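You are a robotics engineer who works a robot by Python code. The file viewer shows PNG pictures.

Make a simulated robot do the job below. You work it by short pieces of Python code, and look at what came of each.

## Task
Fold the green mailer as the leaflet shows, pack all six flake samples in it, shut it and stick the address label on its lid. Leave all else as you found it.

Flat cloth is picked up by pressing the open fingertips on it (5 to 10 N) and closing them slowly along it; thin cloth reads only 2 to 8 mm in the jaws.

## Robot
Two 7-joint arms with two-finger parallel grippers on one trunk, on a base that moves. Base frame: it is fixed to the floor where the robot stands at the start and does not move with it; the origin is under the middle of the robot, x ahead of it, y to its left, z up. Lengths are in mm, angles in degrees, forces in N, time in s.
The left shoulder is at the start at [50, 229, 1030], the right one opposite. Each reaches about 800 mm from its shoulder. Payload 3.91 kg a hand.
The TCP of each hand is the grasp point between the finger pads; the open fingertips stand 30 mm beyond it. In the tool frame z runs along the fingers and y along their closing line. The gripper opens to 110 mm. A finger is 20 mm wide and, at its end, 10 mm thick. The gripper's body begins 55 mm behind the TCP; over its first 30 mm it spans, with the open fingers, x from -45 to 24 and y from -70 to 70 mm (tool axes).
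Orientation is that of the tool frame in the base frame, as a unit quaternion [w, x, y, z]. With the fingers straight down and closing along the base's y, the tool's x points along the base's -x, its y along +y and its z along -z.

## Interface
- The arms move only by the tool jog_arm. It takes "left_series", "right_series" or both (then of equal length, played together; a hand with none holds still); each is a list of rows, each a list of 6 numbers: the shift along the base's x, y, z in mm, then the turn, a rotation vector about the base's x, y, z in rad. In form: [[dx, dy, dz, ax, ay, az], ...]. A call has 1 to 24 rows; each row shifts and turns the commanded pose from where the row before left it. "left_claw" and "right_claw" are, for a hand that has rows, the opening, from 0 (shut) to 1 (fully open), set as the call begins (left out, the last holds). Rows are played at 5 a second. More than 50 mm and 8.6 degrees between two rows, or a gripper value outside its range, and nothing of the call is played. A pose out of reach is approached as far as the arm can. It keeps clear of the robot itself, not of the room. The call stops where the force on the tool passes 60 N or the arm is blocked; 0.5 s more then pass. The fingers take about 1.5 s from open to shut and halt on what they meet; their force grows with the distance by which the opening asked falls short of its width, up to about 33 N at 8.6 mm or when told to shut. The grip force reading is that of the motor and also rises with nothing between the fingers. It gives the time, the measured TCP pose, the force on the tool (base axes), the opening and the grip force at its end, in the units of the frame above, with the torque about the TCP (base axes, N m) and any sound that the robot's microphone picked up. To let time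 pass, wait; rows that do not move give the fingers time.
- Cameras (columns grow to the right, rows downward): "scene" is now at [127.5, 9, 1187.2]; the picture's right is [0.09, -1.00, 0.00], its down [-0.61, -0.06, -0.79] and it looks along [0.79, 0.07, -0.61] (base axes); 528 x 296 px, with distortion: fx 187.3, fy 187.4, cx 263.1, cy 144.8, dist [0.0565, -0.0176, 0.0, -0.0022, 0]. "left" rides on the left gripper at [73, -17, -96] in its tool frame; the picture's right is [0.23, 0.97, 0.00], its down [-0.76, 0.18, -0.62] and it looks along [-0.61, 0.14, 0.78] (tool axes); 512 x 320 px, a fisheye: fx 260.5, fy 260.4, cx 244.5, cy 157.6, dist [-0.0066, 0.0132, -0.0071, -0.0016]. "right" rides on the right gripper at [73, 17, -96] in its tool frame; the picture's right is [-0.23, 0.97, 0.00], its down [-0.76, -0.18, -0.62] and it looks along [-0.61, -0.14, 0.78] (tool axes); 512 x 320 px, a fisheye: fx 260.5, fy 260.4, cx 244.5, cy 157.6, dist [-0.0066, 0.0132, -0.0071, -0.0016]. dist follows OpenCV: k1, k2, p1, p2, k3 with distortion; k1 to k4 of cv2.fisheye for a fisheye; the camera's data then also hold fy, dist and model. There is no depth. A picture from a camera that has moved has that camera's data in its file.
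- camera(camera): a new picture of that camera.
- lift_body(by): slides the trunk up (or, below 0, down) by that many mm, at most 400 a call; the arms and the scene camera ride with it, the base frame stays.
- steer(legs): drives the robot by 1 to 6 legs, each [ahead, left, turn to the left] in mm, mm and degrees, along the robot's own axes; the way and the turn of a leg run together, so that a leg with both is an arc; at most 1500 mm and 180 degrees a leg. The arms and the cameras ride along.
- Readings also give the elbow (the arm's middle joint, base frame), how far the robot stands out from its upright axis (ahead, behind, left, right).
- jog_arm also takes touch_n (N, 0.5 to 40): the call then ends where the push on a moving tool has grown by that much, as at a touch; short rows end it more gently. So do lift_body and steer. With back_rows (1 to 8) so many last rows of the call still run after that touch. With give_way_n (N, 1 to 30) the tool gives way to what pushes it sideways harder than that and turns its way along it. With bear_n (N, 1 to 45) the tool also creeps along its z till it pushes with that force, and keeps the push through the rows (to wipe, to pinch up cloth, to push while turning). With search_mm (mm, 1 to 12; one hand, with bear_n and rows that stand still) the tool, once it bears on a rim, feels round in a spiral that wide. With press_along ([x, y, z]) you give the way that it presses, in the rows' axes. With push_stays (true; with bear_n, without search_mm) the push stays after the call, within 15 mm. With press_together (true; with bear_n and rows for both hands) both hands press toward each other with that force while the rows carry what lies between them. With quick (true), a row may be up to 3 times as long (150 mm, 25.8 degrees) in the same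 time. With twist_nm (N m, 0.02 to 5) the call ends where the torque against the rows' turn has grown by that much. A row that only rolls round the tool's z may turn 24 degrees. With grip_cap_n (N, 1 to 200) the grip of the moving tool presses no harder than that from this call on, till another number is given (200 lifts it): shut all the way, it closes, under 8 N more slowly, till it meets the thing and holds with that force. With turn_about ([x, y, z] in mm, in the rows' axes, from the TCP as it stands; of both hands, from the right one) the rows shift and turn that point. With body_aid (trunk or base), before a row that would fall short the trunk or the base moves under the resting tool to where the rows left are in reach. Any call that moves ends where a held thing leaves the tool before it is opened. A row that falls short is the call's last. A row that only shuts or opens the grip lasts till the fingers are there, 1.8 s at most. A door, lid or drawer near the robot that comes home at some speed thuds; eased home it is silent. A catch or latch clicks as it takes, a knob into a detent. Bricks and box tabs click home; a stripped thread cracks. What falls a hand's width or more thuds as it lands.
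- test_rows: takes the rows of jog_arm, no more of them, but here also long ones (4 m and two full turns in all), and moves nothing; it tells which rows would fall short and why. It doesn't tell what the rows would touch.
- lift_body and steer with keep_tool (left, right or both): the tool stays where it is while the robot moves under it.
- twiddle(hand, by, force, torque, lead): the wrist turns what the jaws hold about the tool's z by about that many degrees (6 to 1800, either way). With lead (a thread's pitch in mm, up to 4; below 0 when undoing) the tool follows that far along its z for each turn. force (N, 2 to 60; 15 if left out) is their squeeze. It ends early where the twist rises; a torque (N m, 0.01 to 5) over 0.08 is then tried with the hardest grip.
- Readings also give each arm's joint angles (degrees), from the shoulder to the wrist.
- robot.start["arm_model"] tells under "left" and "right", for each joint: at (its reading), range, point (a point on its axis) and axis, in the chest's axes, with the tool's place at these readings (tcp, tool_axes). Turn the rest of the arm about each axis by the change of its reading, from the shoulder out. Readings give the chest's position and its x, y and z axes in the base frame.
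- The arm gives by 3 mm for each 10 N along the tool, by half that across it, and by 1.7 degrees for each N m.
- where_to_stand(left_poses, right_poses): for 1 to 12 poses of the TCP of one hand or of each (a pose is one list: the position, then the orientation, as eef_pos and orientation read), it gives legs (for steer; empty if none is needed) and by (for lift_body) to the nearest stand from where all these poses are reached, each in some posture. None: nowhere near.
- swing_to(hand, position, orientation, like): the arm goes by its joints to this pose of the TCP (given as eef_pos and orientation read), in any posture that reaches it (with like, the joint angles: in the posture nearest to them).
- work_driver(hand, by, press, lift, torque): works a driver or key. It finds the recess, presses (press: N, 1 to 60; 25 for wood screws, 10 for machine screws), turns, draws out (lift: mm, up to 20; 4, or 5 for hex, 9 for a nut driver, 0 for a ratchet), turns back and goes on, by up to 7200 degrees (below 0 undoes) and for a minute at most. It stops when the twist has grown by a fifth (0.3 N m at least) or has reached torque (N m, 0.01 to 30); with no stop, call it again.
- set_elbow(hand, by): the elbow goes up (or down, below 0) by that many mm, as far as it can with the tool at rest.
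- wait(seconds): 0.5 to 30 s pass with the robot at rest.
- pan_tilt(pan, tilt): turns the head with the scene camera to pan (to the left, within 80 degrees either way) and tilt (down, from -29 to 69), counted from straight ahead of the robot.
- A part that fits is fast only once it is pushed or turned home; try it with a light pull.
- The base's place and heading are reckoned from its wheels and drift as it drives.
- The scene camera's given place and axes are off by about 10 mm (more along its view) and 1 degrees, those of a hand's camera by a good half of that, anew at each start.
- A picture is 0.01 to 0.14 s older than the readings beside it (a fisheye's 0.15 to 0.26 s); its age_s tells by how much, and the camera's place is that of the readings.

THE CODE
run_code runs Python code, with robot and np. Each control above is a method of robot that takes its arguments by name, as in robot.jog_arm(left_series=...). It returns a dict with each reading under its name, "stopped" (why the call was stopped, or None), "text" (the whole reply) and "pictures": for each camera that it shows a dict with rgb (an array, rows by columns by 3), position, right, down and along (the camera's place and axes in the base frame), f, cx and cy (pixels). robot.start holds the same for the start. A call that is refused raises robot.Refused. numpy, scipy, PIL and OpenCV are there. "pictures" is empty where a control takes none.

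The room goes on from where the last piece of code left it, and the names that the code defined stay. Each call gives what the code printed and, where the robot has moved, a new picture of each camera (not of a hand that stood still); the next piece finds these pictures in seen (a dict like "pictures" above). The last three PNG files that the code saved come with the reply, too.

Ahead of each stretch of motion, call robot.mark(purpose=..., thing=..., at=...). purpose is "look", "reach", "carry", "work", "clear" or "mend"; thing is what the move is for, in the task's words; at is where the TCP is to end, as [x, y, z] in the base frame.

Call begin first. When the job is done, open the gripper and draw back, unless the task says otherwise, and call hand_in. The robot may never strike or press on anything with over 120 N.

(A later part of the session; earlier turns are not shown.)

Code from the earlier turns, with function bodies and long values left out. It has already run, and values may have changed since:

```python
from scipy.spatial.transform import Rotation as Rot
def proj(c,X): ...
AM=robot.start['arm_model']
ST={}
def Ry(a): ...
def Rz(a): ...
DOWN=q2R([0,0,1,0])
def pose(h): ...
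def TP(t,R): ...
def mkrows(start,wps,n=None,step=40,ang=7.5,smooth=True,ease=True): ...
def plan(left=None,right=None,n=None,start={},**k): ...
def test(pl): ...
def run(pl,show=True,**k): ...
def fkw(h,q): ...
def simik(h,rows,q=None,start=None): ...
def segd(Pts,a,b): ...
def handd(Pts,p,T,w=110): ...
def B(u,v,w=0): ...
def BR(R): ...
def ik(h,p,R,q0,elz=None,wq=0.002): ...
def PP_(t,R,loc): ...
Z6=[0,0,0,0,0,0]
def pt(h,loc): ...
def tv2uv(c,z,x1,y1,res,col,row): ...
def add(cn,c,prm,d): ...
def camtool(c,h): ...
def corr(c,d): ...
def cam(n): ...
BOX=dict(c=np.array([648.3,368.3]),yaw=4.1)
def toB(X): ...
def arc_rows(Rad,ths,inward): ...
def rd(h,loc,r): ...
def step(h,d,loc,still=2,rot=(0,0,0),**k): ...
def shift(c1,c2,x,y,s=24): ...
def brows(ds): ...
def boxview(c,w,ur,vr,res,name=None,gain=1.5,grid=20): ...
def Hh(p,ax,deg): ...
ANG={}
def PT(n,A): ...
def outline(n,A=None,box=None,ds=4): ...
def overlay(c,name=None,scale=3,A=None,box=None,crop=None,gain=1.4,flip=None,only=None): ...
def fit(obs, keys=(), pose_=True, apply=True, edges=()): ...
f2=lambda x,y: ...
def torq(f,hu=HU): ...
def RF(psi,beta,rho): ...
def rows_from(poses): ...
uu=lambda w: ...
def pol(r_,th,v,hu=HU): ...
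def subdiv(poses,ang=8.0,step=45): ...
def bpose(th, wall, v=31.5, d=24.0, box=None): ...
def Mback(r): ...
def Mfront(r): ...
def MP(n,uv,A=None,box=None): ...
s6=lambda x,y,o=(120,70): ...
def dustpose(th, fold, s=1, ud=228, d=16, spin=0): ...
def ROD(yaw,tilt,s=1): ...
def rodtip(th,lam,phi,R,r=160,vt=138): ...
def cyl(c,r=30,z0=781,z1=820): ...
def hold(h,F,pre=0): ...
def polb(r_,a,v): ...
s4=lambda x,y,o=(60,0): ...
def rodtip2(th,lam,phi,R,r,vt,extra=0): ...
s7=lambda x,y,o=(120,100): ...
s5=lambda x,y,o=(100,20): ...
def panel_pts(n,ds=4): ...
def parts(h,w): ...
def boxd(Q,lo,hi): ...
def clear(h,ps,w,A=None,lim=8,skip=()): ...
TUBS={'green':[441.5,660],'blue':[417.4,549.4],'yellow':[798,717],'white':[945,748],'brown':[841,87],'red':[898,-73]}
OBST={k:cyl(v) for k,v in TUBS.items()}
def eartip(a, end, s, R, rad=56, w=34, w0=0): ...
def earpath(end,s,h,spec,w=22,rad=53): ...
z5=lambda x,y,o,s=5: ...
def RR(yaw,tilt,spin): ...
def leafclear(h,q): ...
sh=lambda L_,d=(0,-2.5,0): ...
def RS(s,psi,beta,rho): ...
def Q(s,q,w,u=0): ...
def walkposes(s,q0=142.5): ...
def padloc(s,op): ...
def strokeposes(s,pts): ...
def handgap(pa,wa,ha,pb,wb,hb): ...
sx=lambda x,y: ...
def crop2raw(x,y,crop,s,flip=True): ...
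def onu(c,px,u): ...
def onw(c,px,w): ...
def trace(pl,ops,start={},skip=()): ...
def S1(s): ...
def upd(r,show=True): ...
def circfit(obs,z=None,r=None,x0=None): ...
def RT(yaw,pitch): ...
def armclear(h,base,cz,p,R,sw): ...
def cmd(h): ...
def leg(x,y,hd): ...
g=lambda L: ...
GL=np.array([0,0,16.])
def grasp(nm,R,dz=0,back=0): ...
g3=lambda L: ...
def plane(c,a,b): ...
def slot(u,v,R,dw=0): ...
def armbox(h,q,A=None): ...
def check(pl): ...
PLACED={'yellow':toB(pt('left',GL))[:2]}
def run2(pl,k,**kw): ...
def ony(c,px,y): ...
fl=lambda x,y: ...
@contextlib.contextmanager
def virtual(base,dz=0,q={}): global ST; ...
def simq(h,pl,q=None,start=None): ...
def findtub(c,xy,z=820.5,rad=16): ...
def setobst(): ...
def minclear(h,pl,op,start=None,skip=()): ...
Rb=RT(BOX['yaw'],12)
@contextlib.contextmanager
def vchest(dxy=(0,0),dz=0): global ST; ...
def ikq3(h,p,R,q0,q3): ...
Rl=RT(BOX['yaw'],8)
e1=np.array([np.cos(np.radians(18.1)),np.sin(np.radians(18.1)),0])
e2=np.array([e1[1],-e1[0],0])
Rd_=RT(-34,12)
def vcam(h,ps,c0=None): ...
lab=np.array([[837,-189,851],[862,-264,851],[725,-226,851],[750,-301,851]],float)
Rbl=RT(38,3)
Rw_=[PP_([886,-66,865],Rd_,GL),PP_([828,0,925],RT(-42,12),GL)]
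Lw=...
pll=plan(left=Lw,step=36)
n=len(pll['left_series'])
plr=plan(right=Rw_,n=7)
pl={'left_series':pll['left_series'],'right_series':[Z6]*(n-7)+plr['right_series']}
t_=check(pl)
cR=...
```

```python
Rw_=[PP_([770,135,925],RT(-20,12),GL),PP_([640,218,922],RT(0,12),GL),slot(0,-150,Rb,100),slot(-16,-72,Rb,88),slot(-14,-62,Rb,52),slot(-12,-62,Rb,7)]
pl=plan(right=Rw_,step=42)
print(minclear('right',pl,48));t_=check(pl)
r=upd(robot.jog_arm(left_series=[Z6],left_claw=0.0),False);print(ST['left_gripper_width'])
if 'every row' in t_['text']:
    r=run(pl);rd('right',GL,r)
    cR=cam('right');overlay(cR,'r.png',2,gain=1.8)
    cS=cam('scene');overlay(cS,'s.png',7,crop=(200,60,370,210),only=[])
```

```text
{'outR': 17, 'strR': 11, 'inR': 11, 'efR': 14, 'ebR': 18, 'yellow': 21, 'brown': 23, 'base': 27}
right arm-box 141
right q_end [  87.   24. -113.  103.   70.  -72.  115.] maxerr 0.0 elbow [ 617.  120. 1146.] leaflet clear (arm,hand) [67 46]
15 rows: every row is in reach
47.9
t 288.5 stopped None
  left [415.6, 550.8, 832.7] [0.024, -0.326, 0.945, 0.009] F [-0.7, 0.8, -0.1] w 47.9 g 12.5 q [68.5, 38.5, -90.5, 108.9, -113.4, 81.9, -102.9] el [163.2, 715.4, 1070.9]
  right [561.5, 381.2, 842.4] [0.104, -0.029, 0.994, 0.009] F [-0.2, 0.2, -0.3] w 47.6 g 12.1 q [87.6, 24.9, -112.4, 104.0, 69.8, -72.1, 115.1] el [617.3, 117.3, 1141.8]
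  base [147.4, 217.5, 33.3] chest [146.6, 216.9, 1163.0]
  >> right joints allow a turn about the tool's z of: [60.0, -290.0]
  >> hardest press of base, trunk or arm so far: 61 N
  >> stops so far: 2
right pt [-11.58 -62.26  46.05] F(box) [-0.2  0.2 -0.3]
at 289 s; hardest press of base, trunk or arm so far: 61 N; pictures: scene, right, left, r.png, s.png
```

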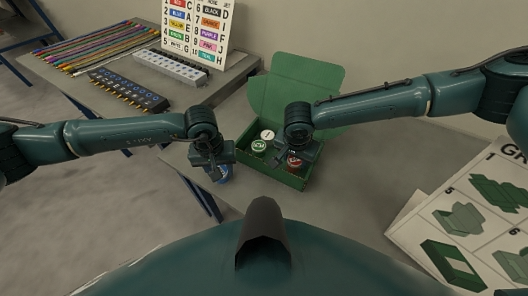

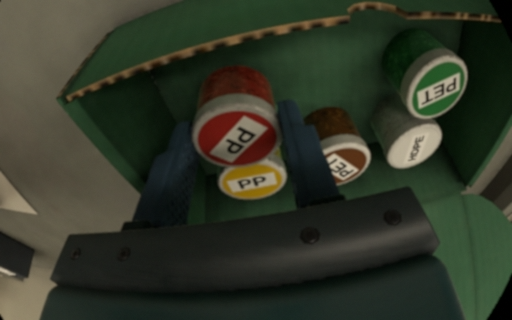

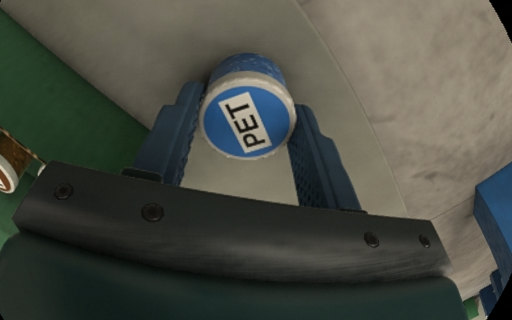

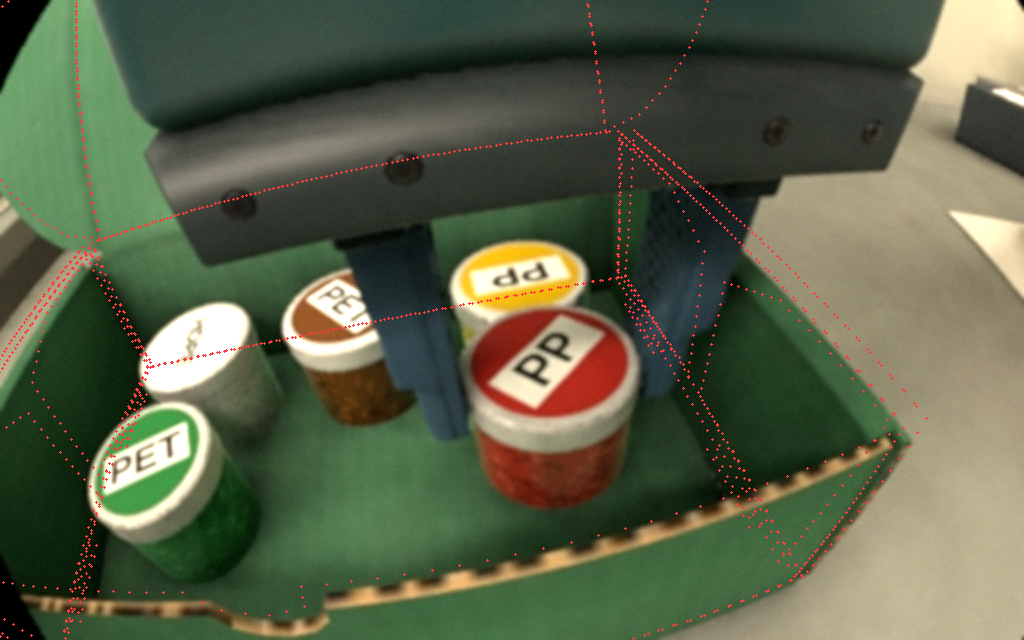

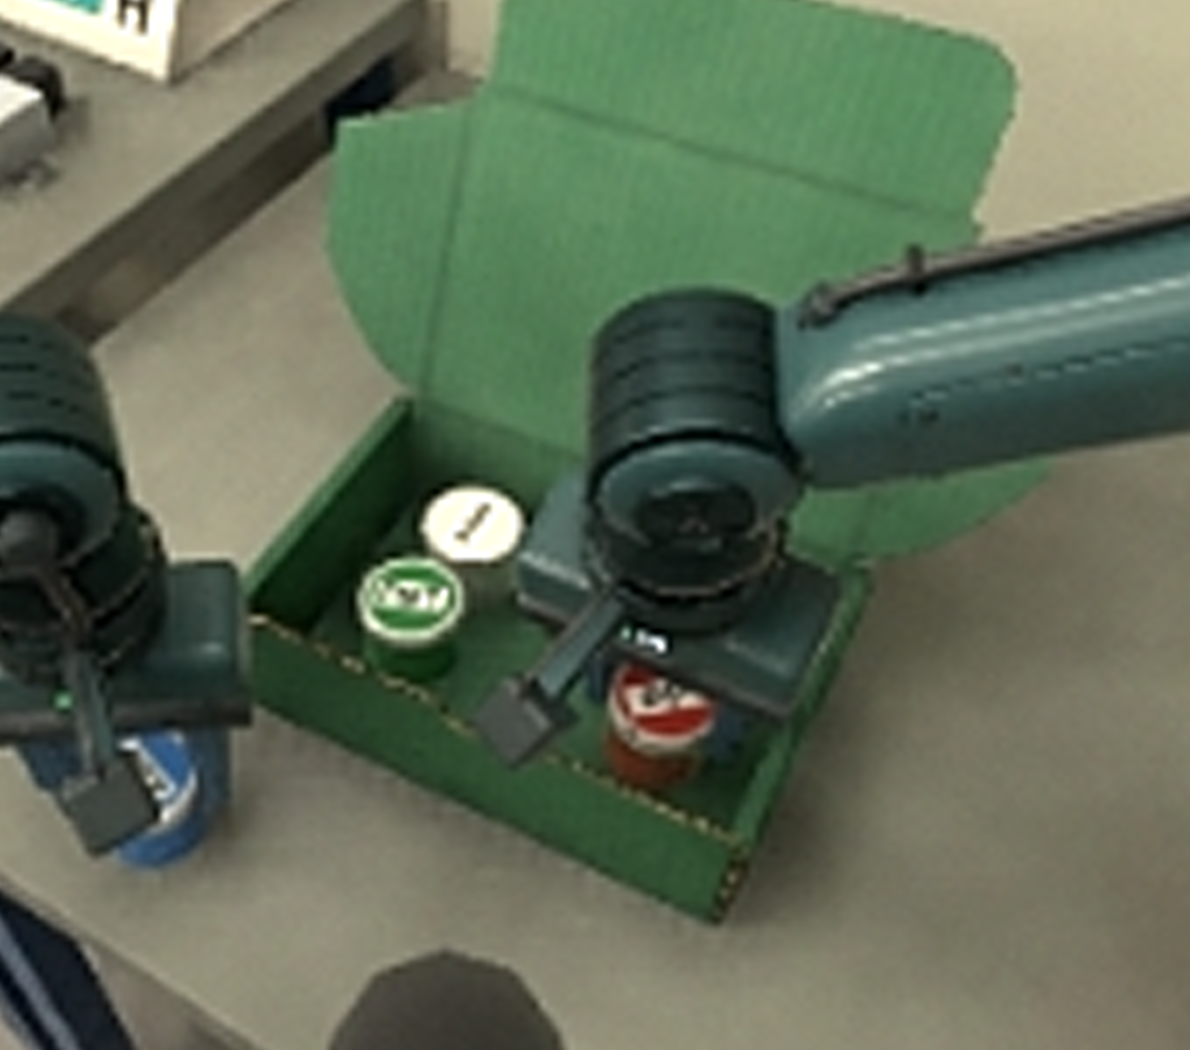

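```python
r=upd(robot.jog_arm(right_series=brows([[0,0,-3.5]])+[Z6]),False);rd('right',GL,r)
PLACED['red']=toB(pt('right',GL))[:2]-[4,0]
robot.mark(purpose='clear',thing='red flake sample',at=[float(x) for x in slot(-10,-80,Rb,90)[0]])
r=upd(robot.jog_arm(right_series=[Z6],right_claw=55/110),False);print(ST['right_gripper_width'])
setobst();OBST.pop('blue')
HG=np.array([80.5,0,71.])
def lidax(th):
    t=np.radians(th);return np.array([-np.sin(t),0,np.cos(t)]),np.array([-np.cos(t),0,-np.sin(t)])
def LP(s,th,sv,l,n):
    es,en=lidax(th);return B(*(HG+sv*es+n*en+[0,s*(110.5+l),0]))
def RL(s,th,lam):
    es,en=lidax(th);el=np.array([0,s,0.]);z=-(np.cos(np.radians(lam))*es+np.sin(np.radians(lam))*el);y=en;x=np.cross(y,z)
    return BR(Rot.from_matrix(np.c_[x,y,z]))
# F is the +y finger (front); its heel is 10 mm in front of its pad
def sweep(s,pts): return [PP_(LP(s,th,sv,l,n),RL(s,th,lam),[0,op/2+10,30]) for th,sv,l,n,lam,op in pts]
PRE=[(-21.5,85,100,-18,28,44),(-21.5,74,62,-14,30,44),(-21.5,72,50,-9,31,44)]
SW1=[(-13,72,50,0,32,44),(-4,72,50,7,33,44),(3,72,47,20,35,44),(4,72,39,33,38,44),(2,72,27,43,42,44)]
SW2=[(0.5,72,14,46,45,44),(0,72,2,46,48,44),(-1,72,-10,47,51,44),(-2,72,-22,48,53,44),(-3,72,-33,49,55,44)]
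print(RL(-1,0,0).as_matrix().round(2))
Rw_=[slot(-12,-62,Rb,35),slot(-5,-85,RT(10,10),80),TP(B(30,-190,150),RT(45,0))]+sweep(-1,PRE)
pl=plan(right=Rw_,step=40);print(len(pl['right_series']),minclear('right',pl,50))
q1,d=simq('right',pl);print(d)
P=sweep(-1,PRE[-1:]+SW1+SW2);pl2={'right_series':rows_from(subdiv(P))}
q2,d=simq('right',pl2,q1,P[0]);print(d)
hl=TP(B(-10,0,44),RT(BOX['yaw'],22))
for p_,x in zip(P[1:],SW1+SW2):
    ph=np.degrees(np.arctan2(x[3]-(10 if x[2]<0 else 0),x[2]-7));print(x[:4],round(ph),clear('right',p_,44,A=dict(ANG,lid=x[0]+3.5,dustR=ph),lim=12),handgap(p_,44,'right',hl,110,'left'))
print(test({'right_series':pl['right_series']+pl2['right_series']})['text'])
```

```text
right pt [-11.38 -62.3   42.55] F(box) [ 0.2  0.9 -0.5] 
54.8
[[ 0.06 -1.    0.  ]
 [-1.   -0.06 -0.  ]
 [ 0.    0.   -1.  ]]
17 {'yellow': 21, 'brown': 22, 'red': 0, 'efR': 12, 'ebR': 18, 'outR': 16, 'strR': 10, 'inR': 10, 'dustR': -2}
{'err': np.float64(0.0), 'leaf': [28, 49], 'box': 136, 'q': [83.0, 54.0, -95.0, 74.0, 127.0, -70.0, -45.0], 'el': [609.0, -40.0, 1138.0]}
{'err': np.float64(0.0), 'leaf': [13, 37], 'box': 91, 'q': [78.0, 64.0, -96.0, 108.0, 112.0, -25.0, -35.0], 'el': [588.0, -90.0, 1129.0]}
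(-13, 72, 50, 0) 0 ['tip+/dustR:-2', 'fin+/dustR:-4'] (142, ('tip+', 'body'))
(-4, 72, 50, 7) 9 ['tip+/dustR:-2', 'fin+/dustR:-4'] (127, ('tip+', 'body'))
(3, 72, 47, 20) 27 ['tip+/dustR:-1', 'fin+/dustR:-1'] (109, ('tip+', 'body'))
(4, 72, 39, 33) 46 ['tip+/dustR:-1', 'fin+/dustR:5'] (94, ('tip+', 'body'))
(2, 72, 27, 43) 65 ['tip+/dustR:-1', 'fin+/dustR:11'] (81, ('tip+', 'body'))
(0.5, 72, 14, 46) 81 ['tip+/dustR:-0', 'tip-/lid:9', 'tip-/dustR:9'] (71, ('tip+', 'body'))
(0, 72, 2, 46) 96 ['tip+/dustR:-1', 'tip-/lid:6', 'tip-/dustR:6'] (65, ('tip+', 'body'))
(-1, 72, -10, 47) 115 ['tip+/dustR:0', 'tip-/lid:5', 'tip-/dustR:5', 'fin-/lid:6', 'fin-/dustR:6'] (60, ('tip+', 'body'))
(-2, 72, -22, 48) 127 ['tip+/dustR:-0', 'tip-/lid:4', 'tip-/dustR:4', 'fin-/lid:4', 'fin-/dustR:4'] (56, ('tip+', 'body'))
(-3, 72, -33, 49) 136 ['tip+/dustR:-0', 'tip-/lid:3', 'tip-/dustR:7', 'fin-/lid:3', 'fin-/dustR:3'] (52, ('tip+', 'bump'))
29 rows: every row is in reach
every row is in reach
at 290 s; hardest press of base, trunk or arm so far: 61 N; pictures: scene, right
```

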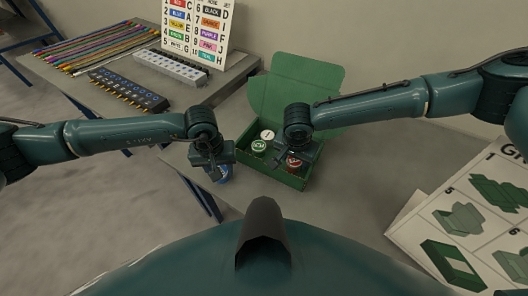

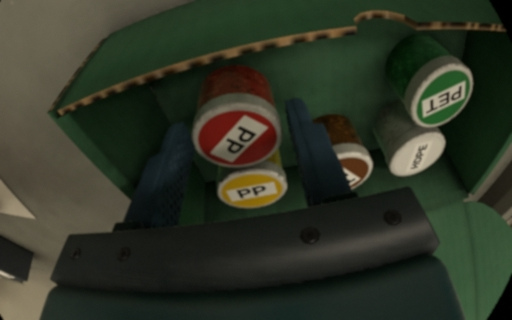

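```python
print({k:(v.shape,v.min(0).round(),v.max(0).round()) for k,v in OBST.items()})
```

```text
{'leaf': ((1200, 3), array([ 398., -348.,  781.]), array([ 661.,  103., 1042.])), 'nbr': ((660, 3), array([360., 790., 795.]), array([1014.,  860.,  828.])), 'chart': ((396, 3), array([832., 880., 827.]), array([ 947.,  990., 1147.])), 'yellow': ((96, 3), array([591., 360., 784.]), array([640., 409., 824.])), 'white': ((96, 3), array([583., 481., 784.]), array([632., 530., 824.])), 'brown': ((96, 3), array([590., 419., 784.]), array([639., 468., 824.])), 'block': ((602, 3), array([ 753., -298.,  790.]), array([ 890., -158.,  851.])), 'green': ((96, 3), array([529., 481., 784.]), array([578., 530., 824.])), 'red': ((96, 3), array([537., 357., 784.]), array([586., 406., 824.]))}
at 290 s; hardest press of base, trunk or arm so far: 61 N; pictures: none, as the robot has not moved
```

```python
cS=cam('scene');cL=cam('left');cR=cam('right')
overlay(cS,'s',3);overlay(cR,'r',3);overlay(cL,'l',2)
```

```text
Traceback (most recent call last):
  File "code165", line 2, in <module>
    overlay(cS,'s',3);overlay(cR,'r',3);overlay(cL,'l',2)
    ~~~~~~~^^^^^^^^^^
  File "code27", line 42, in overlay
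    if name: Image.fromarray(im).save(name)
             ~~~~~~~~~~~~~~~~~~~~~~~~^^^^^^
ValueError: unknown file extension:
at 290 s; hardest press of base, trunk or arm so far: 61 N; pictures: none, as the robot has not moved
```

```python
overlay(cS,'s.png',3);overlay(cR,'r.png',3);overlay(cL,'l.png',2);
```

```text
at 290 s; hardest press of base, trunk or arm so far: 61 N; pictures: s.png, r.png, l.png
```

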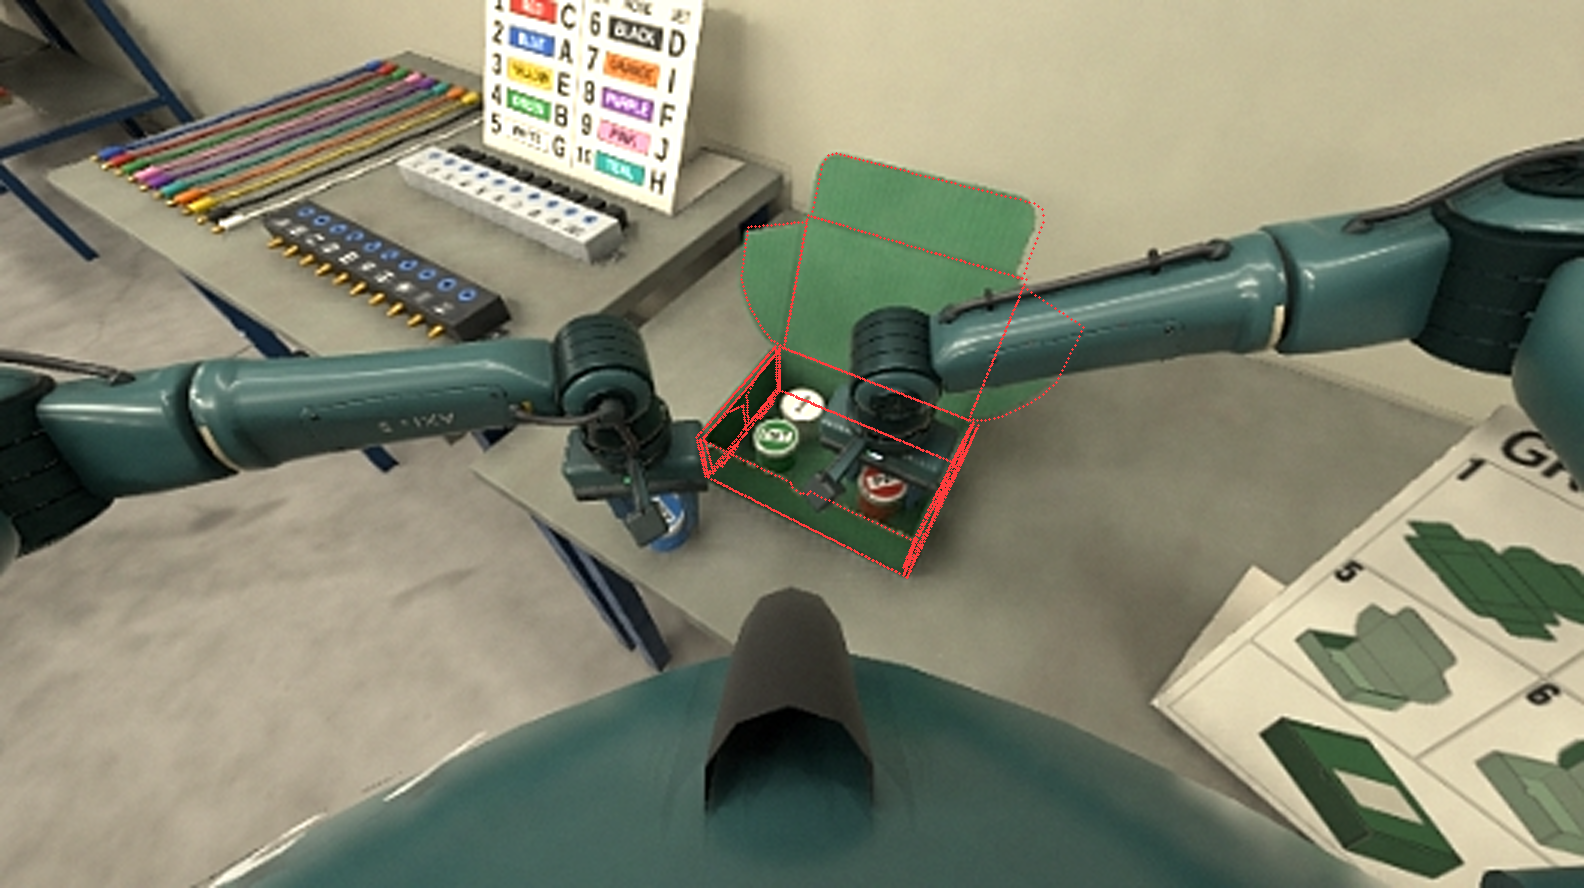

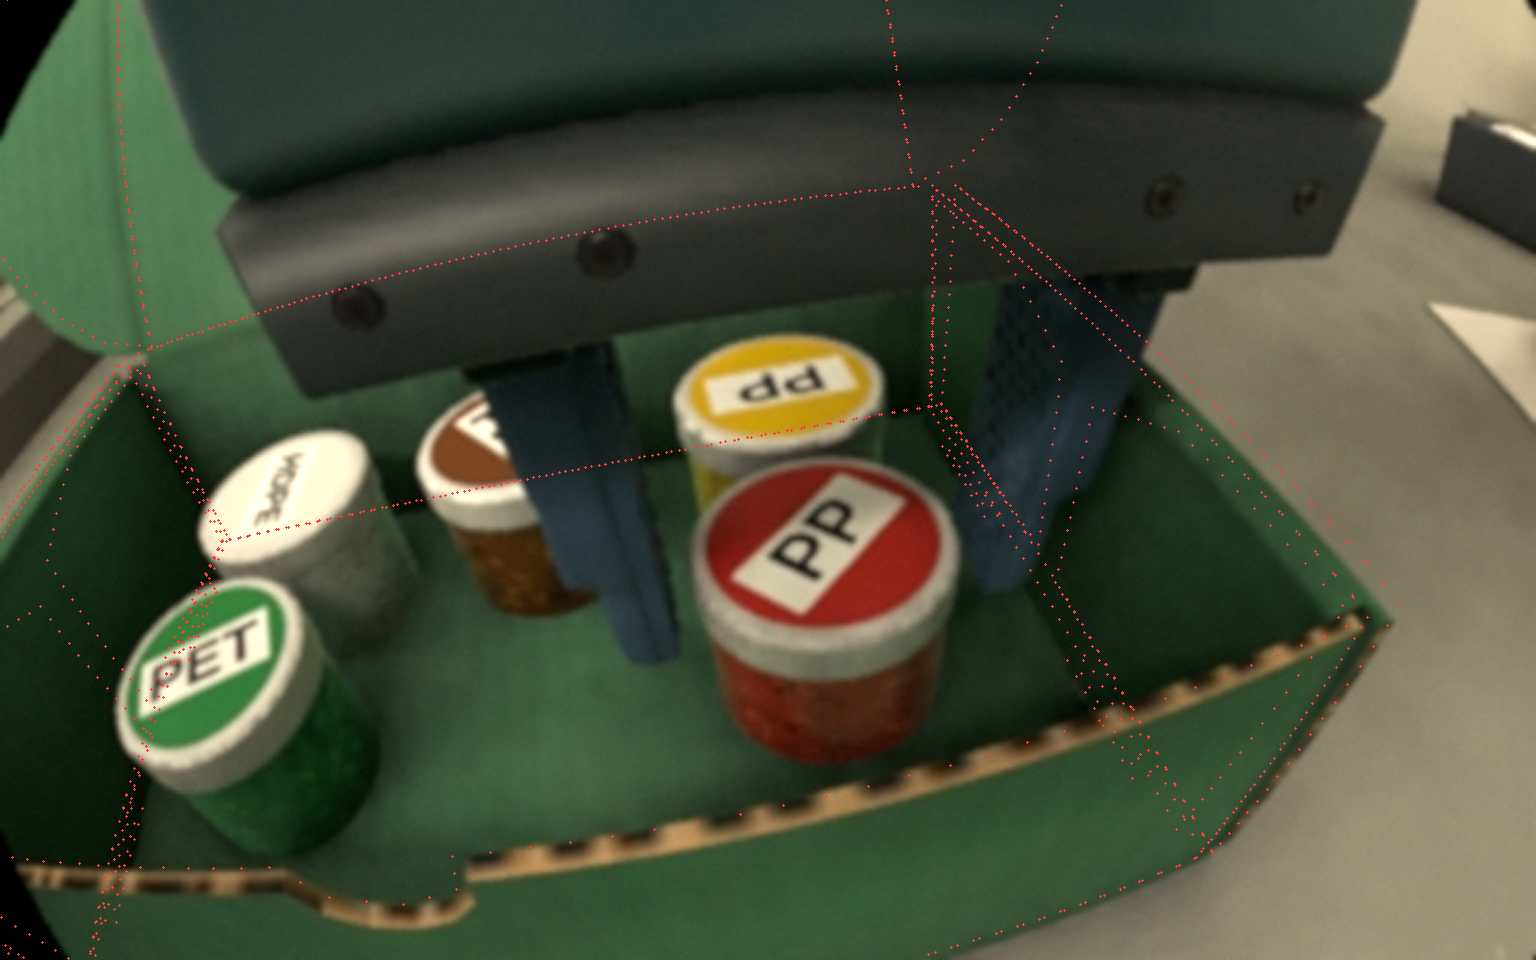

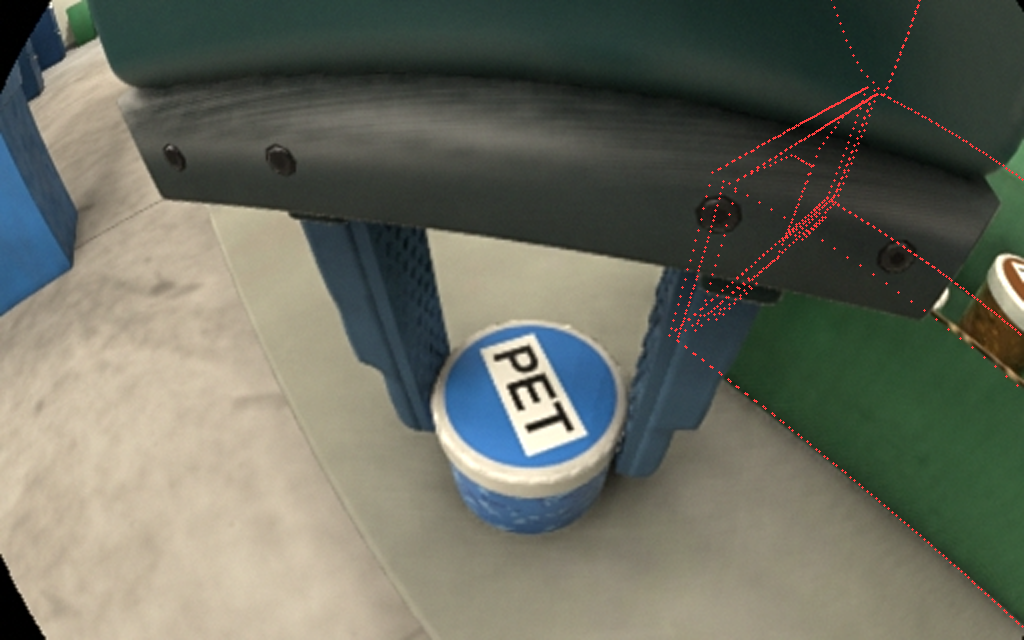

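```python
Rs=RT(43,3)
sl=slot(-17.5,-1.5,Rs,0.8)
pL0=pose('left');pR0=pose('right')
print(toB(pL0[0]),toB(sl[0]),toB(pR0[0]))
print(clear('left',sl,55,lim=12))
for u_,v_,y_ in [(-17.5,-1.5,43),(-20,-1.5,43),(-20,-1,48),(-18,-1.5,50),(-22,-1,45)]:
    print(u_,v_,y_,clear('left',slot(u_,v_,RT(y_,3),0.8),55,lim=12))
# tuck side pinch poses
def tuckpose(th,al,d=32,l=-22,lam=90,s=1):
    es,en=lidax(th);a=np.radians(al);et=np.cos(a)*es+np.sin(a)*en;ey=-np.sin(a)*es+np.cos(a)*en
    el=np.array([0,s,0.]);z=-(np.cos(np.radians(lam))*et+np.sin(np.radians(lam))*el)
    R=BR(Rot.from_matrix(np.c_[np.cross(ey,z),ey,z]))
    return TP(B(*(HG+146.7*es+d*et+[0,s*(106+l),0])),R)
for base in [(160,410,3.2),(180,420,3.2),(170,440,3.2),(150,420,0)]:
  with virtual(base):
    print(base)
    q=np.array(ST['right_joint angles']);ps=sweep(-1,PRE+SW1+SW2)
    for q3 in (-80,-100):
        o=[]
        qq=q.copy()
        for p in ps:
            qq,e=ikq3('right',p[0],p[1],qq,q3);o.append((e,leafclear('right',qq)[0],armbox('right',qq)))
        print(' R',q3,np.max(o,0)[0].round(1),np.min(o,0)[1:],qq.round(),fkw('right',qq)[0][3].round())
```

```text
[-151.16444269  115.05658062   52.        ] [-18.14345216  -2.03587938  55.57807256] [-14.69073126 -62.36837842  58.3       ]
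['tip+/green:9', 'tip-/brown:9', 'tip-/red:5', 'fin-/red:8']
-17.5 -1.5 43 ['tip+/green:9', 'tip-/brown:9', 'tip-/red:5', 'fin-/red:8']
-20 -1.5 43 ['tip+/green:10', 'tip-/brown:12', 'tip-/red:4', 'fin-/red:7']
-20 -1 48 ['tip-/brown:8', 'tip-/red:7', 'fin-/brown:11', 'fin-/red:9']
-18 -1.5 50 ['tip-/brown:6', 'tip-/red:8', 'fin-/brown:10', 'fin-/red:11']
-22 -1 45 ['tip-/brown:12', 'tip-/red:5', 'fin-/red:7']
(160, 410, 3.2)
 R -80 0.0 [45. 91.] [ 69.  47. -80.  92. 125. -53. -64.] [ 446.  -16. 1083.]
 R -100 0.0 [54. 91.] [  83.   47. -100.   92.  140.  -46.  -73.] [ 458.  -15. 1131.]
(180, 420, 3.2)
 R -80 0.0 [31. 91.] [ 68.  51. -80.  97. 124. -52. -63.] [ 452.  -21. 1085.]
 R -100 0.0 [44. 91.] [  82.   51. -100.   97.  138.  -44.  -71.] [ 464.  -21. 1131.]
(170, 440, 3.2)
 R -80 0.0 [45. 91.] [ 68.  52. -80.  94. 127. -54. -67.] [ 438.   -6. 1089.]
 R -100 0.0 [54. 91.] [  82.   52. -100.   94.  140.  -47.  -75.] [ 449.   -6. 1133.]
(150, 420, 0)
 R -80 12.8 [55. 91.] [ 70.  41. -80.  85. 126. -57. -67.] [4.300e+02 1.000e+00 1.081e+03]
 R -100 12.8 [60. 91.] [  83.   41. -100.   85.  142.  -49.  -76.] [4.42e+02 1.00e+00 1.13e+03]
at 290 s; hardest press of base, trunk or arm so far: 61 N; pictures: none, as the robot has not moved
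```

```python
Rs=RT(47,3);sl=slot(-19,-1,Rs,0.8)
HL=TP(B(-12,0,44),RT(3.2,22))
base=(162,425,3.2)
with virtual(base):
    print(fkw('left',np.array(ST['left_joint angles']))[0][1].round())
    q=np.array(ST['left_joint angles'])
    seq=[('slot',sl),('hold',HL)]+[('tk%d'%a,tuckpose(-15,a)) for a in (0,40,80,112)]+[('sw%d'%i,p) for i,p in enumerate(sweep(1,PRE+SW1+SW2)) if i in (0,2,5,7,10,12)]
    for q3 in (-60,-80,-100):
        qq=q.copy();print(q3)
        for n,p in seq:
            qq,e=ikq3('left',p[0],p[1],qq,q3);print(' ',n,round(e,1),qq.round(),armbox('left',qq),fkw('left',qq)[0][3].round())
print(AM['left']['range'])
```

```text
[ 198.  656. 1163.]
-60
  slot 0.0 [  42.    7.  -60.   97. -142.  111.  -70.] 92 [410. 687. 938.]
  hold 0.1 [  34.    9.  -62.  111. -164.  108. -114.] 67 [378. 698. 913.]
  tk0 0.0 [ 57.  41. -60.  73. -25.  64. -76.] 106 [ 400.  856. 1037.]
  tk40 0.0 [  55.   44.  -60.   80.  -24.   61. -116.] 104 [ 384.  870. 1035.]
  tk80 0.0 [  52.   46.  -60.   83.  -24.   59. -158.] 101 [ 372.  876. 1029.]
  tk112 2.6 [  31.   27.  -21.   82.  -59.   76. -172.] 49 [351. 801. 934.]
  sw0 0.0 [ 76.  20. -60.  28. -87. 106. -75.] 132 [ 484.  762. 1102.]
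  sw2 0.0 [ 72.  22. -60.  42. -82. 101. -65.] 123 [ 474.  773. 1080.]
  sw5 0.0 [ 61.  49. -60.  93. -82.  75. -54.] 136 [ 382.  888. 1067.]
  sw7 0.0 [ 58.  51. -60.  97. -77.  68. -55.] 129 [ 367.  896. 1061.]
  sw10 0.0 [ 56.  47. -60.  94. -70.  64. -58.] 101 [ 375.  883. 1046.]
  sw12 0.0 [ 55.  45. -60.  92. -68.  62. -58.] 82 [ 382.  872. 1037.]
-80
  slot 0.0 [  59.   13.  -80.   97. -122.   97.  -57.] 122 [ 459.  722. 1008.]
  hold 0.0 [  53.   16.  -80.  111. -146.  100.  -95.] 107 [439. 734. 983.]
  tk0 0.0 [ 68.  44. -80.  73.  -8.  61. -86.] 106 [ 409.  868. 1078.]
  tk40 0.0 [  67.   47.  -80.   80.   -8.   58. -126.] 104 [ 394.  882. 1078.]
  tk80 0.0 [  64.   49.  -80.   83.   -8.   57. -169.] 101 [ 384.  888. 1071.]
  tk112 3.9 [  31.   28.  -21.   83.  -59.   75. -172.] 51 [351. 804. 936.]
  sw0 0.0 [ 81.  22. -80.  28. -69. 102. -76.] 132 [ 485.  768. 1119.]
  sw2 0.0 [ 78.  24. -80.  42. -65.  95. -67.] 130 [ 477.  782. 1107.]
  sw5 0.0 [ 75.  52. -80.  93. -72.  65. -57.] 136 [ 386.  899. 1114.]
  sw7 0.0 [ 72.  54. -80.  97. -67.  59. -59.] 129 [ 374.  906. 1106.]
  sw10 0.0 [ 70.  51. -80.  94. -58.  55. -63.] 101 [ 384.  895. 1093.]
  sw12 0.0 [ 68.  48. -80.  92. -55.  53. -64.] 82 [ 393.  885. 1085.]
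-100
  slot 0.0 [  77.   13. -100.   97. -107.   81.  -49.] 122 [ 492.  723. 1089.]
  hold 0.0 [  74.   16. -100.  111. -132.   86.  -80.] 156 [ 485.  736. 1074.]
  tk0 0.0 [  80.   44. -100.   73.    8.   61.  -96.] 106 [ 420.  869. 1119.]
  tk40 0.0 [  80.   47. -100.   80.    8.   58. -137.] 104 [ 407.  882. 1119.]
  tk80 0.7 [  69.   49.  -86.   83.   -3.   56. -172.] 101 [ 389.  889. 1085.]
  tk112 5.0 [  32.   29.  -22.   83.  -58.   74. -172.] 52 [351. 807. 938.]
  sw0 0.0 [  86.   22. -100.   28.  -51.   98.  -78.] 132 [ 487.  768. 1137.]
  sw2 0.0 [  85.   24. -100.   42.  -48.   89.  -70.] 134 [ 481.  782. 1135.]
  sw5 0.0 [  90.   52. -100.   93.  -62.   57.  -61.] 136 [ 392.  899. 1158.]
  sw7 0.0 [  87.   54. -100.   97.  -57.   51.  -64.] 129 [ 382.  907. 1150.]
  sw10 0.0 [  84.   51. -100.   94.  -45.   48.  -71.] 101 [ 395.  895. 1138.]
  sw12 0.0 [  83.   48. -100.   92.  -40.   46.  -73.] 82 [ 405.  886. 1131.]
[[-66.0, 170.0], [-23.0, 147.0], [-147.0, 147.0], [2.0, 144.0], [-164.0, 164.0], [-115.0, 115.0], [-172.0, 172.0]]
at 290 s; hardest press of base, trunk or arm so far: 61 N; pictures: none, as the robot has not moved
```

```python
pL0=pose('left');pR0=pose('right')
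Rs=RT(47,3);sl=slot(-19,-1,Rs,0.8)
Rmid=BR(Rz(45)*Ry(-5)*DOWN)
pre=sweep(-1,PRE)
print([toB(p[0]+p[1].apply([0,0,30])).round() for p in pre])
Rw_=[(pR0[0]+[-3,0,45],pR0[1]),(B(-22,-85,140),RT(12,10)),(B(-10,-200,170),RT(50,3))]
Lw=[(pL0[0]+[0,0,60],pL0[1]),(B(-125,95,150),RT(40,3)),(B(-35,10,150),Rs),(sl[0]+[0,0,55],Rs),(sl[0]+[0,0,14],Rs)]
pl=plan(left=Lw,right=Rw_,step=30)
n=len(pl['left_series']);print(n)
rr=mkrows(pR0,Rw_,n-3,step=30);pl['right_series']=rr+[Z6]*3
trace(pl,{'left':48,'right':55},skip=())
check(pl)
# tub bottom height when crossing front wall
p=pL0[0].copy()
for row in pl['left_series']:
    p=p+row[:3];print((toB(p)-[0,0,52]).round(),end=' ')
```

```text
[array([ 158., -210.,  132.]), array([ 150., -172.,  123.]), array([ 145., -160.,  123.])]
12
0  l [-150.  116.   37.] [] r [ -9. -62.  44.] ['tip+/red:3', 'tip-/red:3', 'fin-/strR:7', 'fin-/inR:7'] 62
1  l [-150.  116.   66.] [] r [-12. -62.  75.] [] 62
2  l [-147.  114.   95.] [] r [-15. -74. 102.] [] 73
3  l [-131.  102.  117.] [] r [-18. -96. 116.] [] 73
4  l [-109.   83.  120.] [] r [ -19. -117.  126.] [] 71
5  l [-88.  63. 120.] [] r [ -18. -139.  133.] [] 65
6  l [-67.  42. 120.] [] r [ -16. -162.  137.] [] 63
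7  l [-46.  22. 120.] [] r [ -12. -186.  140.] [] 64
8  l [-26.   5. 112.] [] r [  -9. -199.  140.] [] 46
9  l [-19.  -0.  84.] [] r [  -9. -199.  140.] [] 37
10  l [-18.  -0.  54.] [] r [  -9. -199.  140.] [] 37
11  l [-18.  -0.  40.] [] r [  -9. -199.  140.] [] 39
left arm-box 127
right arm-box 146
left q_end [  73.    6.  -89.   78. -110.   85.  -93.] maxerr 0.001 elbow [ 303.  609. 1071.] leaflet clear (arm,hand) [336 260]
right q_end [ 103.   57. -109.  126.   88.  -77.   51.] maxerr 0.0 elbow [ 603.  -57. 1197.] leaflet clear (arm,hand) [ 70 112]
12 rows: every row is in reach
[-151.  115.   15.] [-151.  115.   44.] [-148.  113.   73.] [-133.  101.   95.] [-111.   82.   98.] [-89.  62.  98.] [-68.  41.  98.] [-47.  21.  98.] [-27.   4.  89.] [-20.  -1.  62.] [-20.  -2.  32.] [-20.  -2.  18.]
at 290 s; hardest press of base, trunk or arm so far: 61 N; pictures: scene
```

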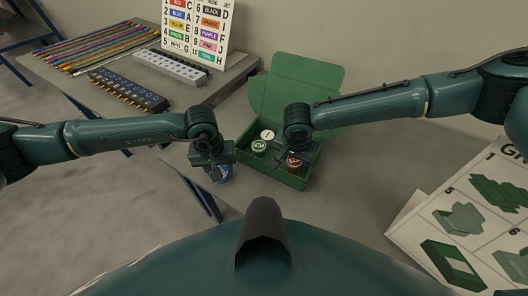

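```python
Rw_=[(pR0[0]+[-3,0,45],pR0[1]),(B(-22,-85,140),RT(12,10)),(B(0,-215,172),RT(52,3))]
pl['right_series']=mkrows(pR0,Rw_,n-2,step=30)+[Z6]*2
print(minclear('right',pl,55));print(simq('right',pl)[1])
robot.mark(purpose='carry',thing='blue flake sample',at=[float(x) for x in sl[0]])
r=run(pl)
cL=cam('left');overlay(cL,'l.png',3)
```

```text
{'yellow': 23, 'brown': 22, 'red': 3, 'efR': 10, 'ebR': 16, 'outR': 14, 'strR': 7, 'inR': 7}
{'err': np.float64(0.001), 'leaf': [70, 98], 'box': 145, 'q': [103.0, 60.0, -109.0, 126.0, 89.0, -78.0, 46.0], 'el': [596.0, -74.0, 1195.0]}
t 292.4 stopped None
  left [552.1, 443.0, 851.5] [0.026, -0.398, 0.917, 0.01] F [-0.3, -0.3, -0.2] w 47.9 g 13.2 q [73.0, 6.3, -90.0, 78.6, -109.5, 84.6, -93.2] el [305.4, 608.7, 1073.7]
  right [583.7, 228.8, 951.3] [0.027, -0.439, 0.898, 0.009] F [0.4, 0.0, 0.7] w 54.8 g 0.1 q [101.9, 60.7, -108.3, 126.1, 87.5, -78.3, 46.3] el [595.7, -75.6, 1190.7]
  base [147.4, 217.5, 33.3] chest [148.1, 215.5, 1163.3]
  >> left joints allow a turn about the tool's z of: [80.0, -290.0]
  >> right joints allow a turn about the tool's z of: [120.0, -210.0]
  >> hardest press of base, trunk or arm so far: 61 N
  >> stops so far: 2
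at 292 s; hardest press of base, trunk or arm so far: 61 N; pictures: scene, right, left, l.png
```

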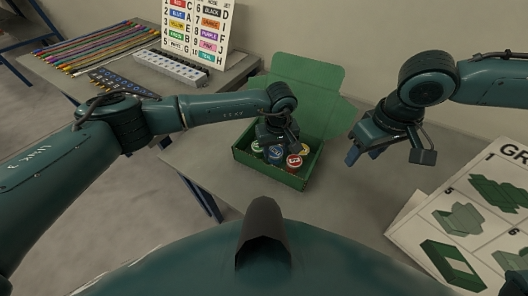

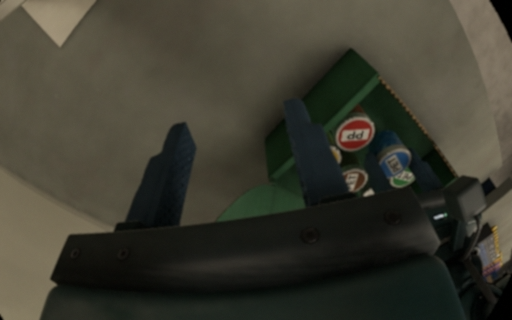

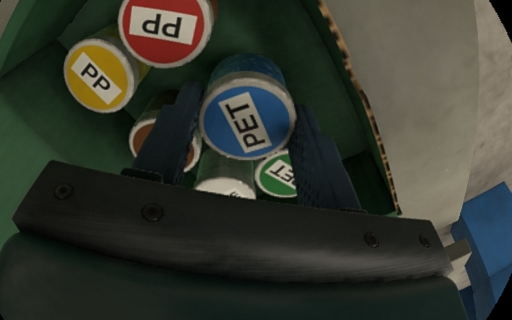

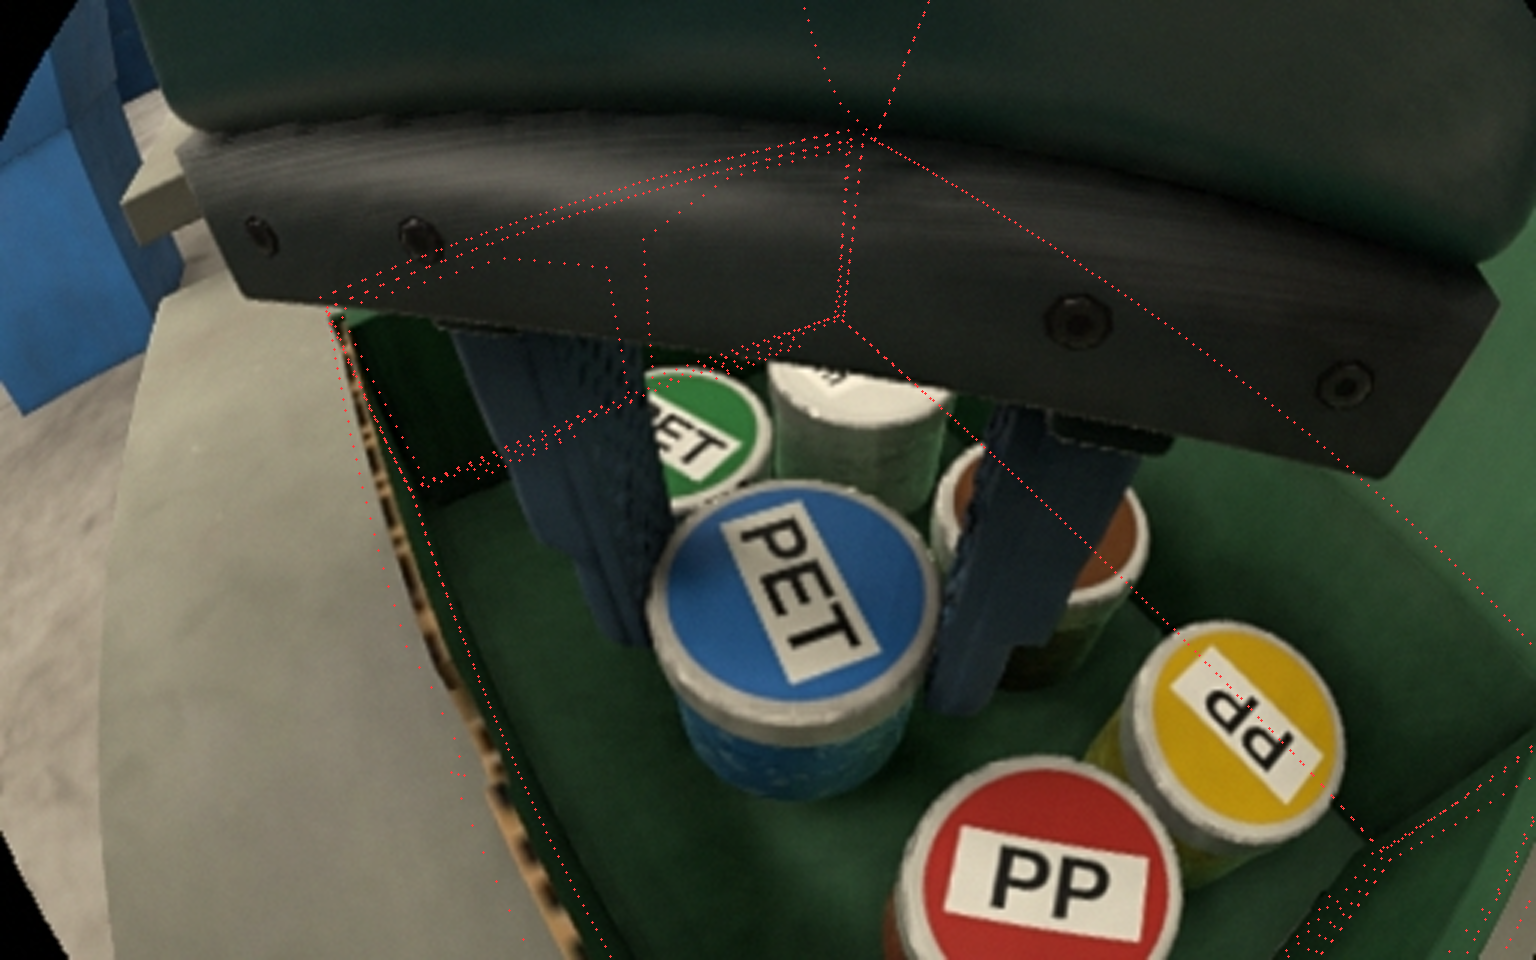

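```python
print(toB(pose('left')[0]),toB(sl[0]))
for k in ('red','green','yellow','brown'):
    xy,s_=findtub(cL,B(*PLACED[k])[:2],823.5,10);print(k,toB(np.r_[xy,0]).round(1)[:2],s_,PLACED[k].round(1))
r=upd(robot.jog_arm(left_series=brows([[1,0,-6],[1,0,-5],[0,0,-3],[0,0,-1.5],[0,0,-1.5]]),touch_n=2.5),False);rd('left',GL,r);print(r['stopped'])
```

```text
[-20.81876203  -0.22743186  70.8       ] [-19.60450369  -1.57945896  55.57807256]
red [-11.4 -63.1] 42 [-15.4 -62.3]
green [-15.7  56.8] 23 [-15.9  62.3]
yellow [ 38.8 -65. ] 56 [ 39.5 -62.5]
brown [40.7 -5.5] 24 [41.3 -3.5]
  >> stopped: stopped in row 5 (left hand): the force on the tool changed by as much as was asked; the commanded pose now lies on the row's line, as far along as the tool got
left pt [-16.93  -0.89  39.43] F(box) [0.  0.3 0.7] stop
stopped in row 5 (left hand): the force on the tool changed by as much as was asked; the commanded pose now lies on the row's line, as far along as the tool got
at 294 s; hardest press of base, trunk or arm so far: 61 N; pictures: scene, left
```

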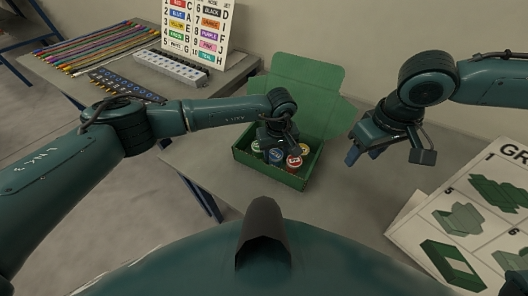

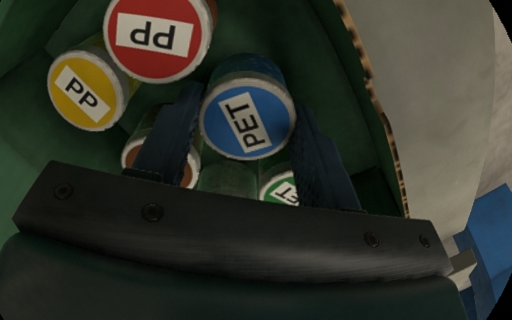

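```python
PLACED['blue']=toB(pt('left',[1.5,0,16]))[:2];TUBS.setdefault('blue',(0,0));setobst()
print(PLACED['blue'],OBST['blue'].mean(0))
HLh=TP(B(-19,0,68),RT(3.2,20))
robot.mark(purpose='clear',thing='blue flake sample',at=[float(x) for x in HLh[0]])
r=upd(robot.jog_arm(left_series=[Z6]*3,left_claw=0.5),False);print(ST['left_gripper_width'])
p0=pose('left')
pl=plan(left=[(p0[0]+[0,0,32],p0[1]),HLh],step=20)
trace(pl,{'left':lambda i:55 if i<2 else 110});check(pl)
```

```text
[-18.00961492  -1.92757196] [554.999989   441.45991961 811.125     ]
55.0
0  l [-16.  -0.  35.] ['tip+/blue:3', 'tip-/brown:6', 'tip-/blue:3'] 55
1  l [-16.  -0.  55.] [] 52
2  l [-15.  -0.  60.] [] 66
3  l [-15.   0.  63.] [] 76
4  l [-15.   0.  65.] [] 72
5  l [-15.   0.  66.] [] 75
6  l [-16.   0.  67.] [] 80
7  l [-18.   0.  68.] [] 82
8  l [-19.   0.  68.] [] 82
left arm-box 124
left q_end [  77.   17.  -95.   99. -120.   72. -123.] maxerr 0.001 elbow [ 273.  654. 1095.] leaflet clear (arm,hand) [335 258]
9 rows: every row is in reach
at 295 s; hardest press of base, trunk or arm so far: 61 N; pictures: scene, left
```

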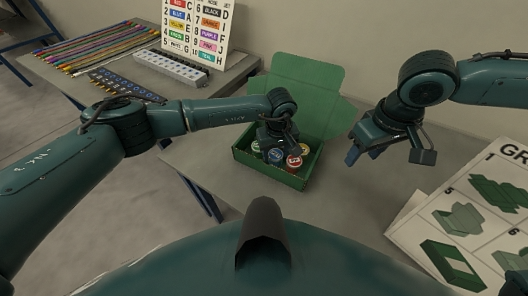

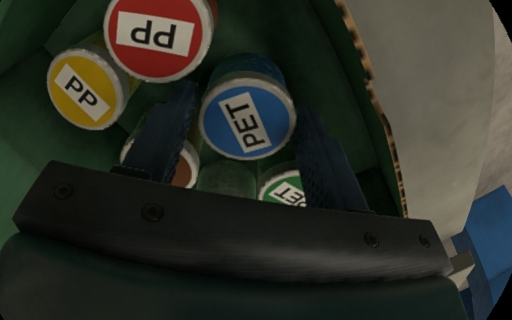

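```python
r=run2(pl,2,left_claw=1.0)
base1=(160,425,3.2)
b0=ST['robot x, y, heading'];lg=leg(*base1);print(lg)
def arcpt(b0,lg,f):
    th=lg[2]*f;d=Rz(b0[2]+th/2).apply([lg[0]*f,lg[1]*f,0])*np.sinc(th/360);return (b0[0]+d[0],b0[1]+d[1],b0[2]+th)
def simdrive(lg,hs=('left','right'),n=10):
    b0=ST['robot x, y, heading'];P={h:pose(h) for h in hs};q={h:np.array(ST[h+'_joint angles']) for h in hs}
    for f in np.linspace(0,1,n+1)[1:]:
        with virtual(arcpt(b0,lg,f)):
            s=''
            for h in hs:
                q[h],e=simik(h,[Z6]*2,q[h],P[h])[-1];s+=f' {h[0]} e{e:.3f} {q[h].round()} leaf{leafclear(h,q[h])} box{armbox(h,q[h])}'
            print(np.round(arcpt(b0,lg,f)),s)
    return q
qd=simdrive(lg)
```

```text
t 297.6 stopped None
  left [542.5, 442.6, 876.9] [0.176, -0.026, 0.984, 0.004] F [0.5, 0.2, 1.4] w 110.0 g 0.1 q [77.7, 16.6, -95.8, 98.8, -120.2, 71.1, -122.7] el [271.3, 654.4, 1098.0]
  right [583.7, 228.9, 951.3] [0.027, -0.437, 0.899, 0.009] F [0.3, 0.0, -0.2] w 54.8 g 0.0 q [101.9, 60.7, -108.3, 126.1, 87.5, -78.3, 46.4] el [595.7, -75.6, 1190.7]
  base [147.4, 217.5, 33.3] chest [148.1, 215.5, 1163.3]
  >> left joints allow a turn about the tool's z of: [60.0, -330.0]
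  >> hardest press of base, trunk or arm so far: 61 N
  >> stops so far: 2
[77.8397287802359, 195.35544462315576, -30.099999999999998]
[144. 238.  30.]  l e0.000 [  78.   17.  -96.  101. -121.   73. -118.] leaf(361, 292) box197 r e0.000 [ 102.   60. -108.  125.   88.  -78.   43.] leaf(98, 97) box185
[141. 259.  27.]  l e0.000 [  77.   18.  -96.  103. -123.   74. -114.] leaf(361, 292) box197 r e0.000 [ 102.   60. -108.  124.   88.  -78.   40.] leaf(104, 97) box185
[140. 280.  24.]  l e0.000 [  77.   18.  -96.  104. -124.   76. -110.] leaf(361, 292) box197 r e0.000 [ 102.   59. -108.  123.   88.  -78.   36.] leaf(111, 97) box185
[139. 301.  21.]  l e0.000 [  77.   18.  -96.  106. -125.   78. -106.] leaf(361, 292) box197 r e0.000 [ 102.   59. -108.  122.   89.  -77.   32.] leaf(119, 97) box185
[140. 322.  18.]  l e0.000 [  76.   18.  -96.  107. -125.   80. -102.] leaf(361, 292) box197 r e0.000 [ 101.   58. -108.  121.   89.  -77.   29.] leaf(126, 97) box185
[142. 343.  15.]  l e0.000 [  76.   18.  -96.  109. -126.   82.  -98.] leaf(361, 292) box197 r e0.000 [ 101.   58. -108.  120.   89.  -77.   26.] leaf(133, 97) box185
[145. 364.  12.]  l e0.000 [  76.   18.  -96.  110. -127.   84.  -93.] leaf(361, 292) box197 r e0.000 [ 101.   57. -108.  119.   90.  -77.   22.] leaf(140, 97) box185
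[149. 384.   9.]  l e0.000 [  75.   17.  -96.  111. -127.   86.  -89.] leaf(361, 292) box190 r e0.000 [ 101.   56. -107.  118.   90.  -77.   19.] leaf(145, 97) box185
[154. 405.   6.]  l e0.000 [  75.   17.  -96.  112. -128.   88.  -85.] leaf(361, 292) box177 r e0.000 [ 101.   56. -107.  117.   90.  -77.   15.] leaf(149, 97) box185
[160. 425.   3.]  l e0.000 [  74.   16.  -96.  113. -128.   90.  -81.] leaf(361, 292) box163 r e0.000 [ 101.   55. -107.  116.   91.  -77.   12.] leaf(152, 97) box185
at 298 s; hardest press of base, trunk or arm so far: 61 N; pictures: scene, left
```

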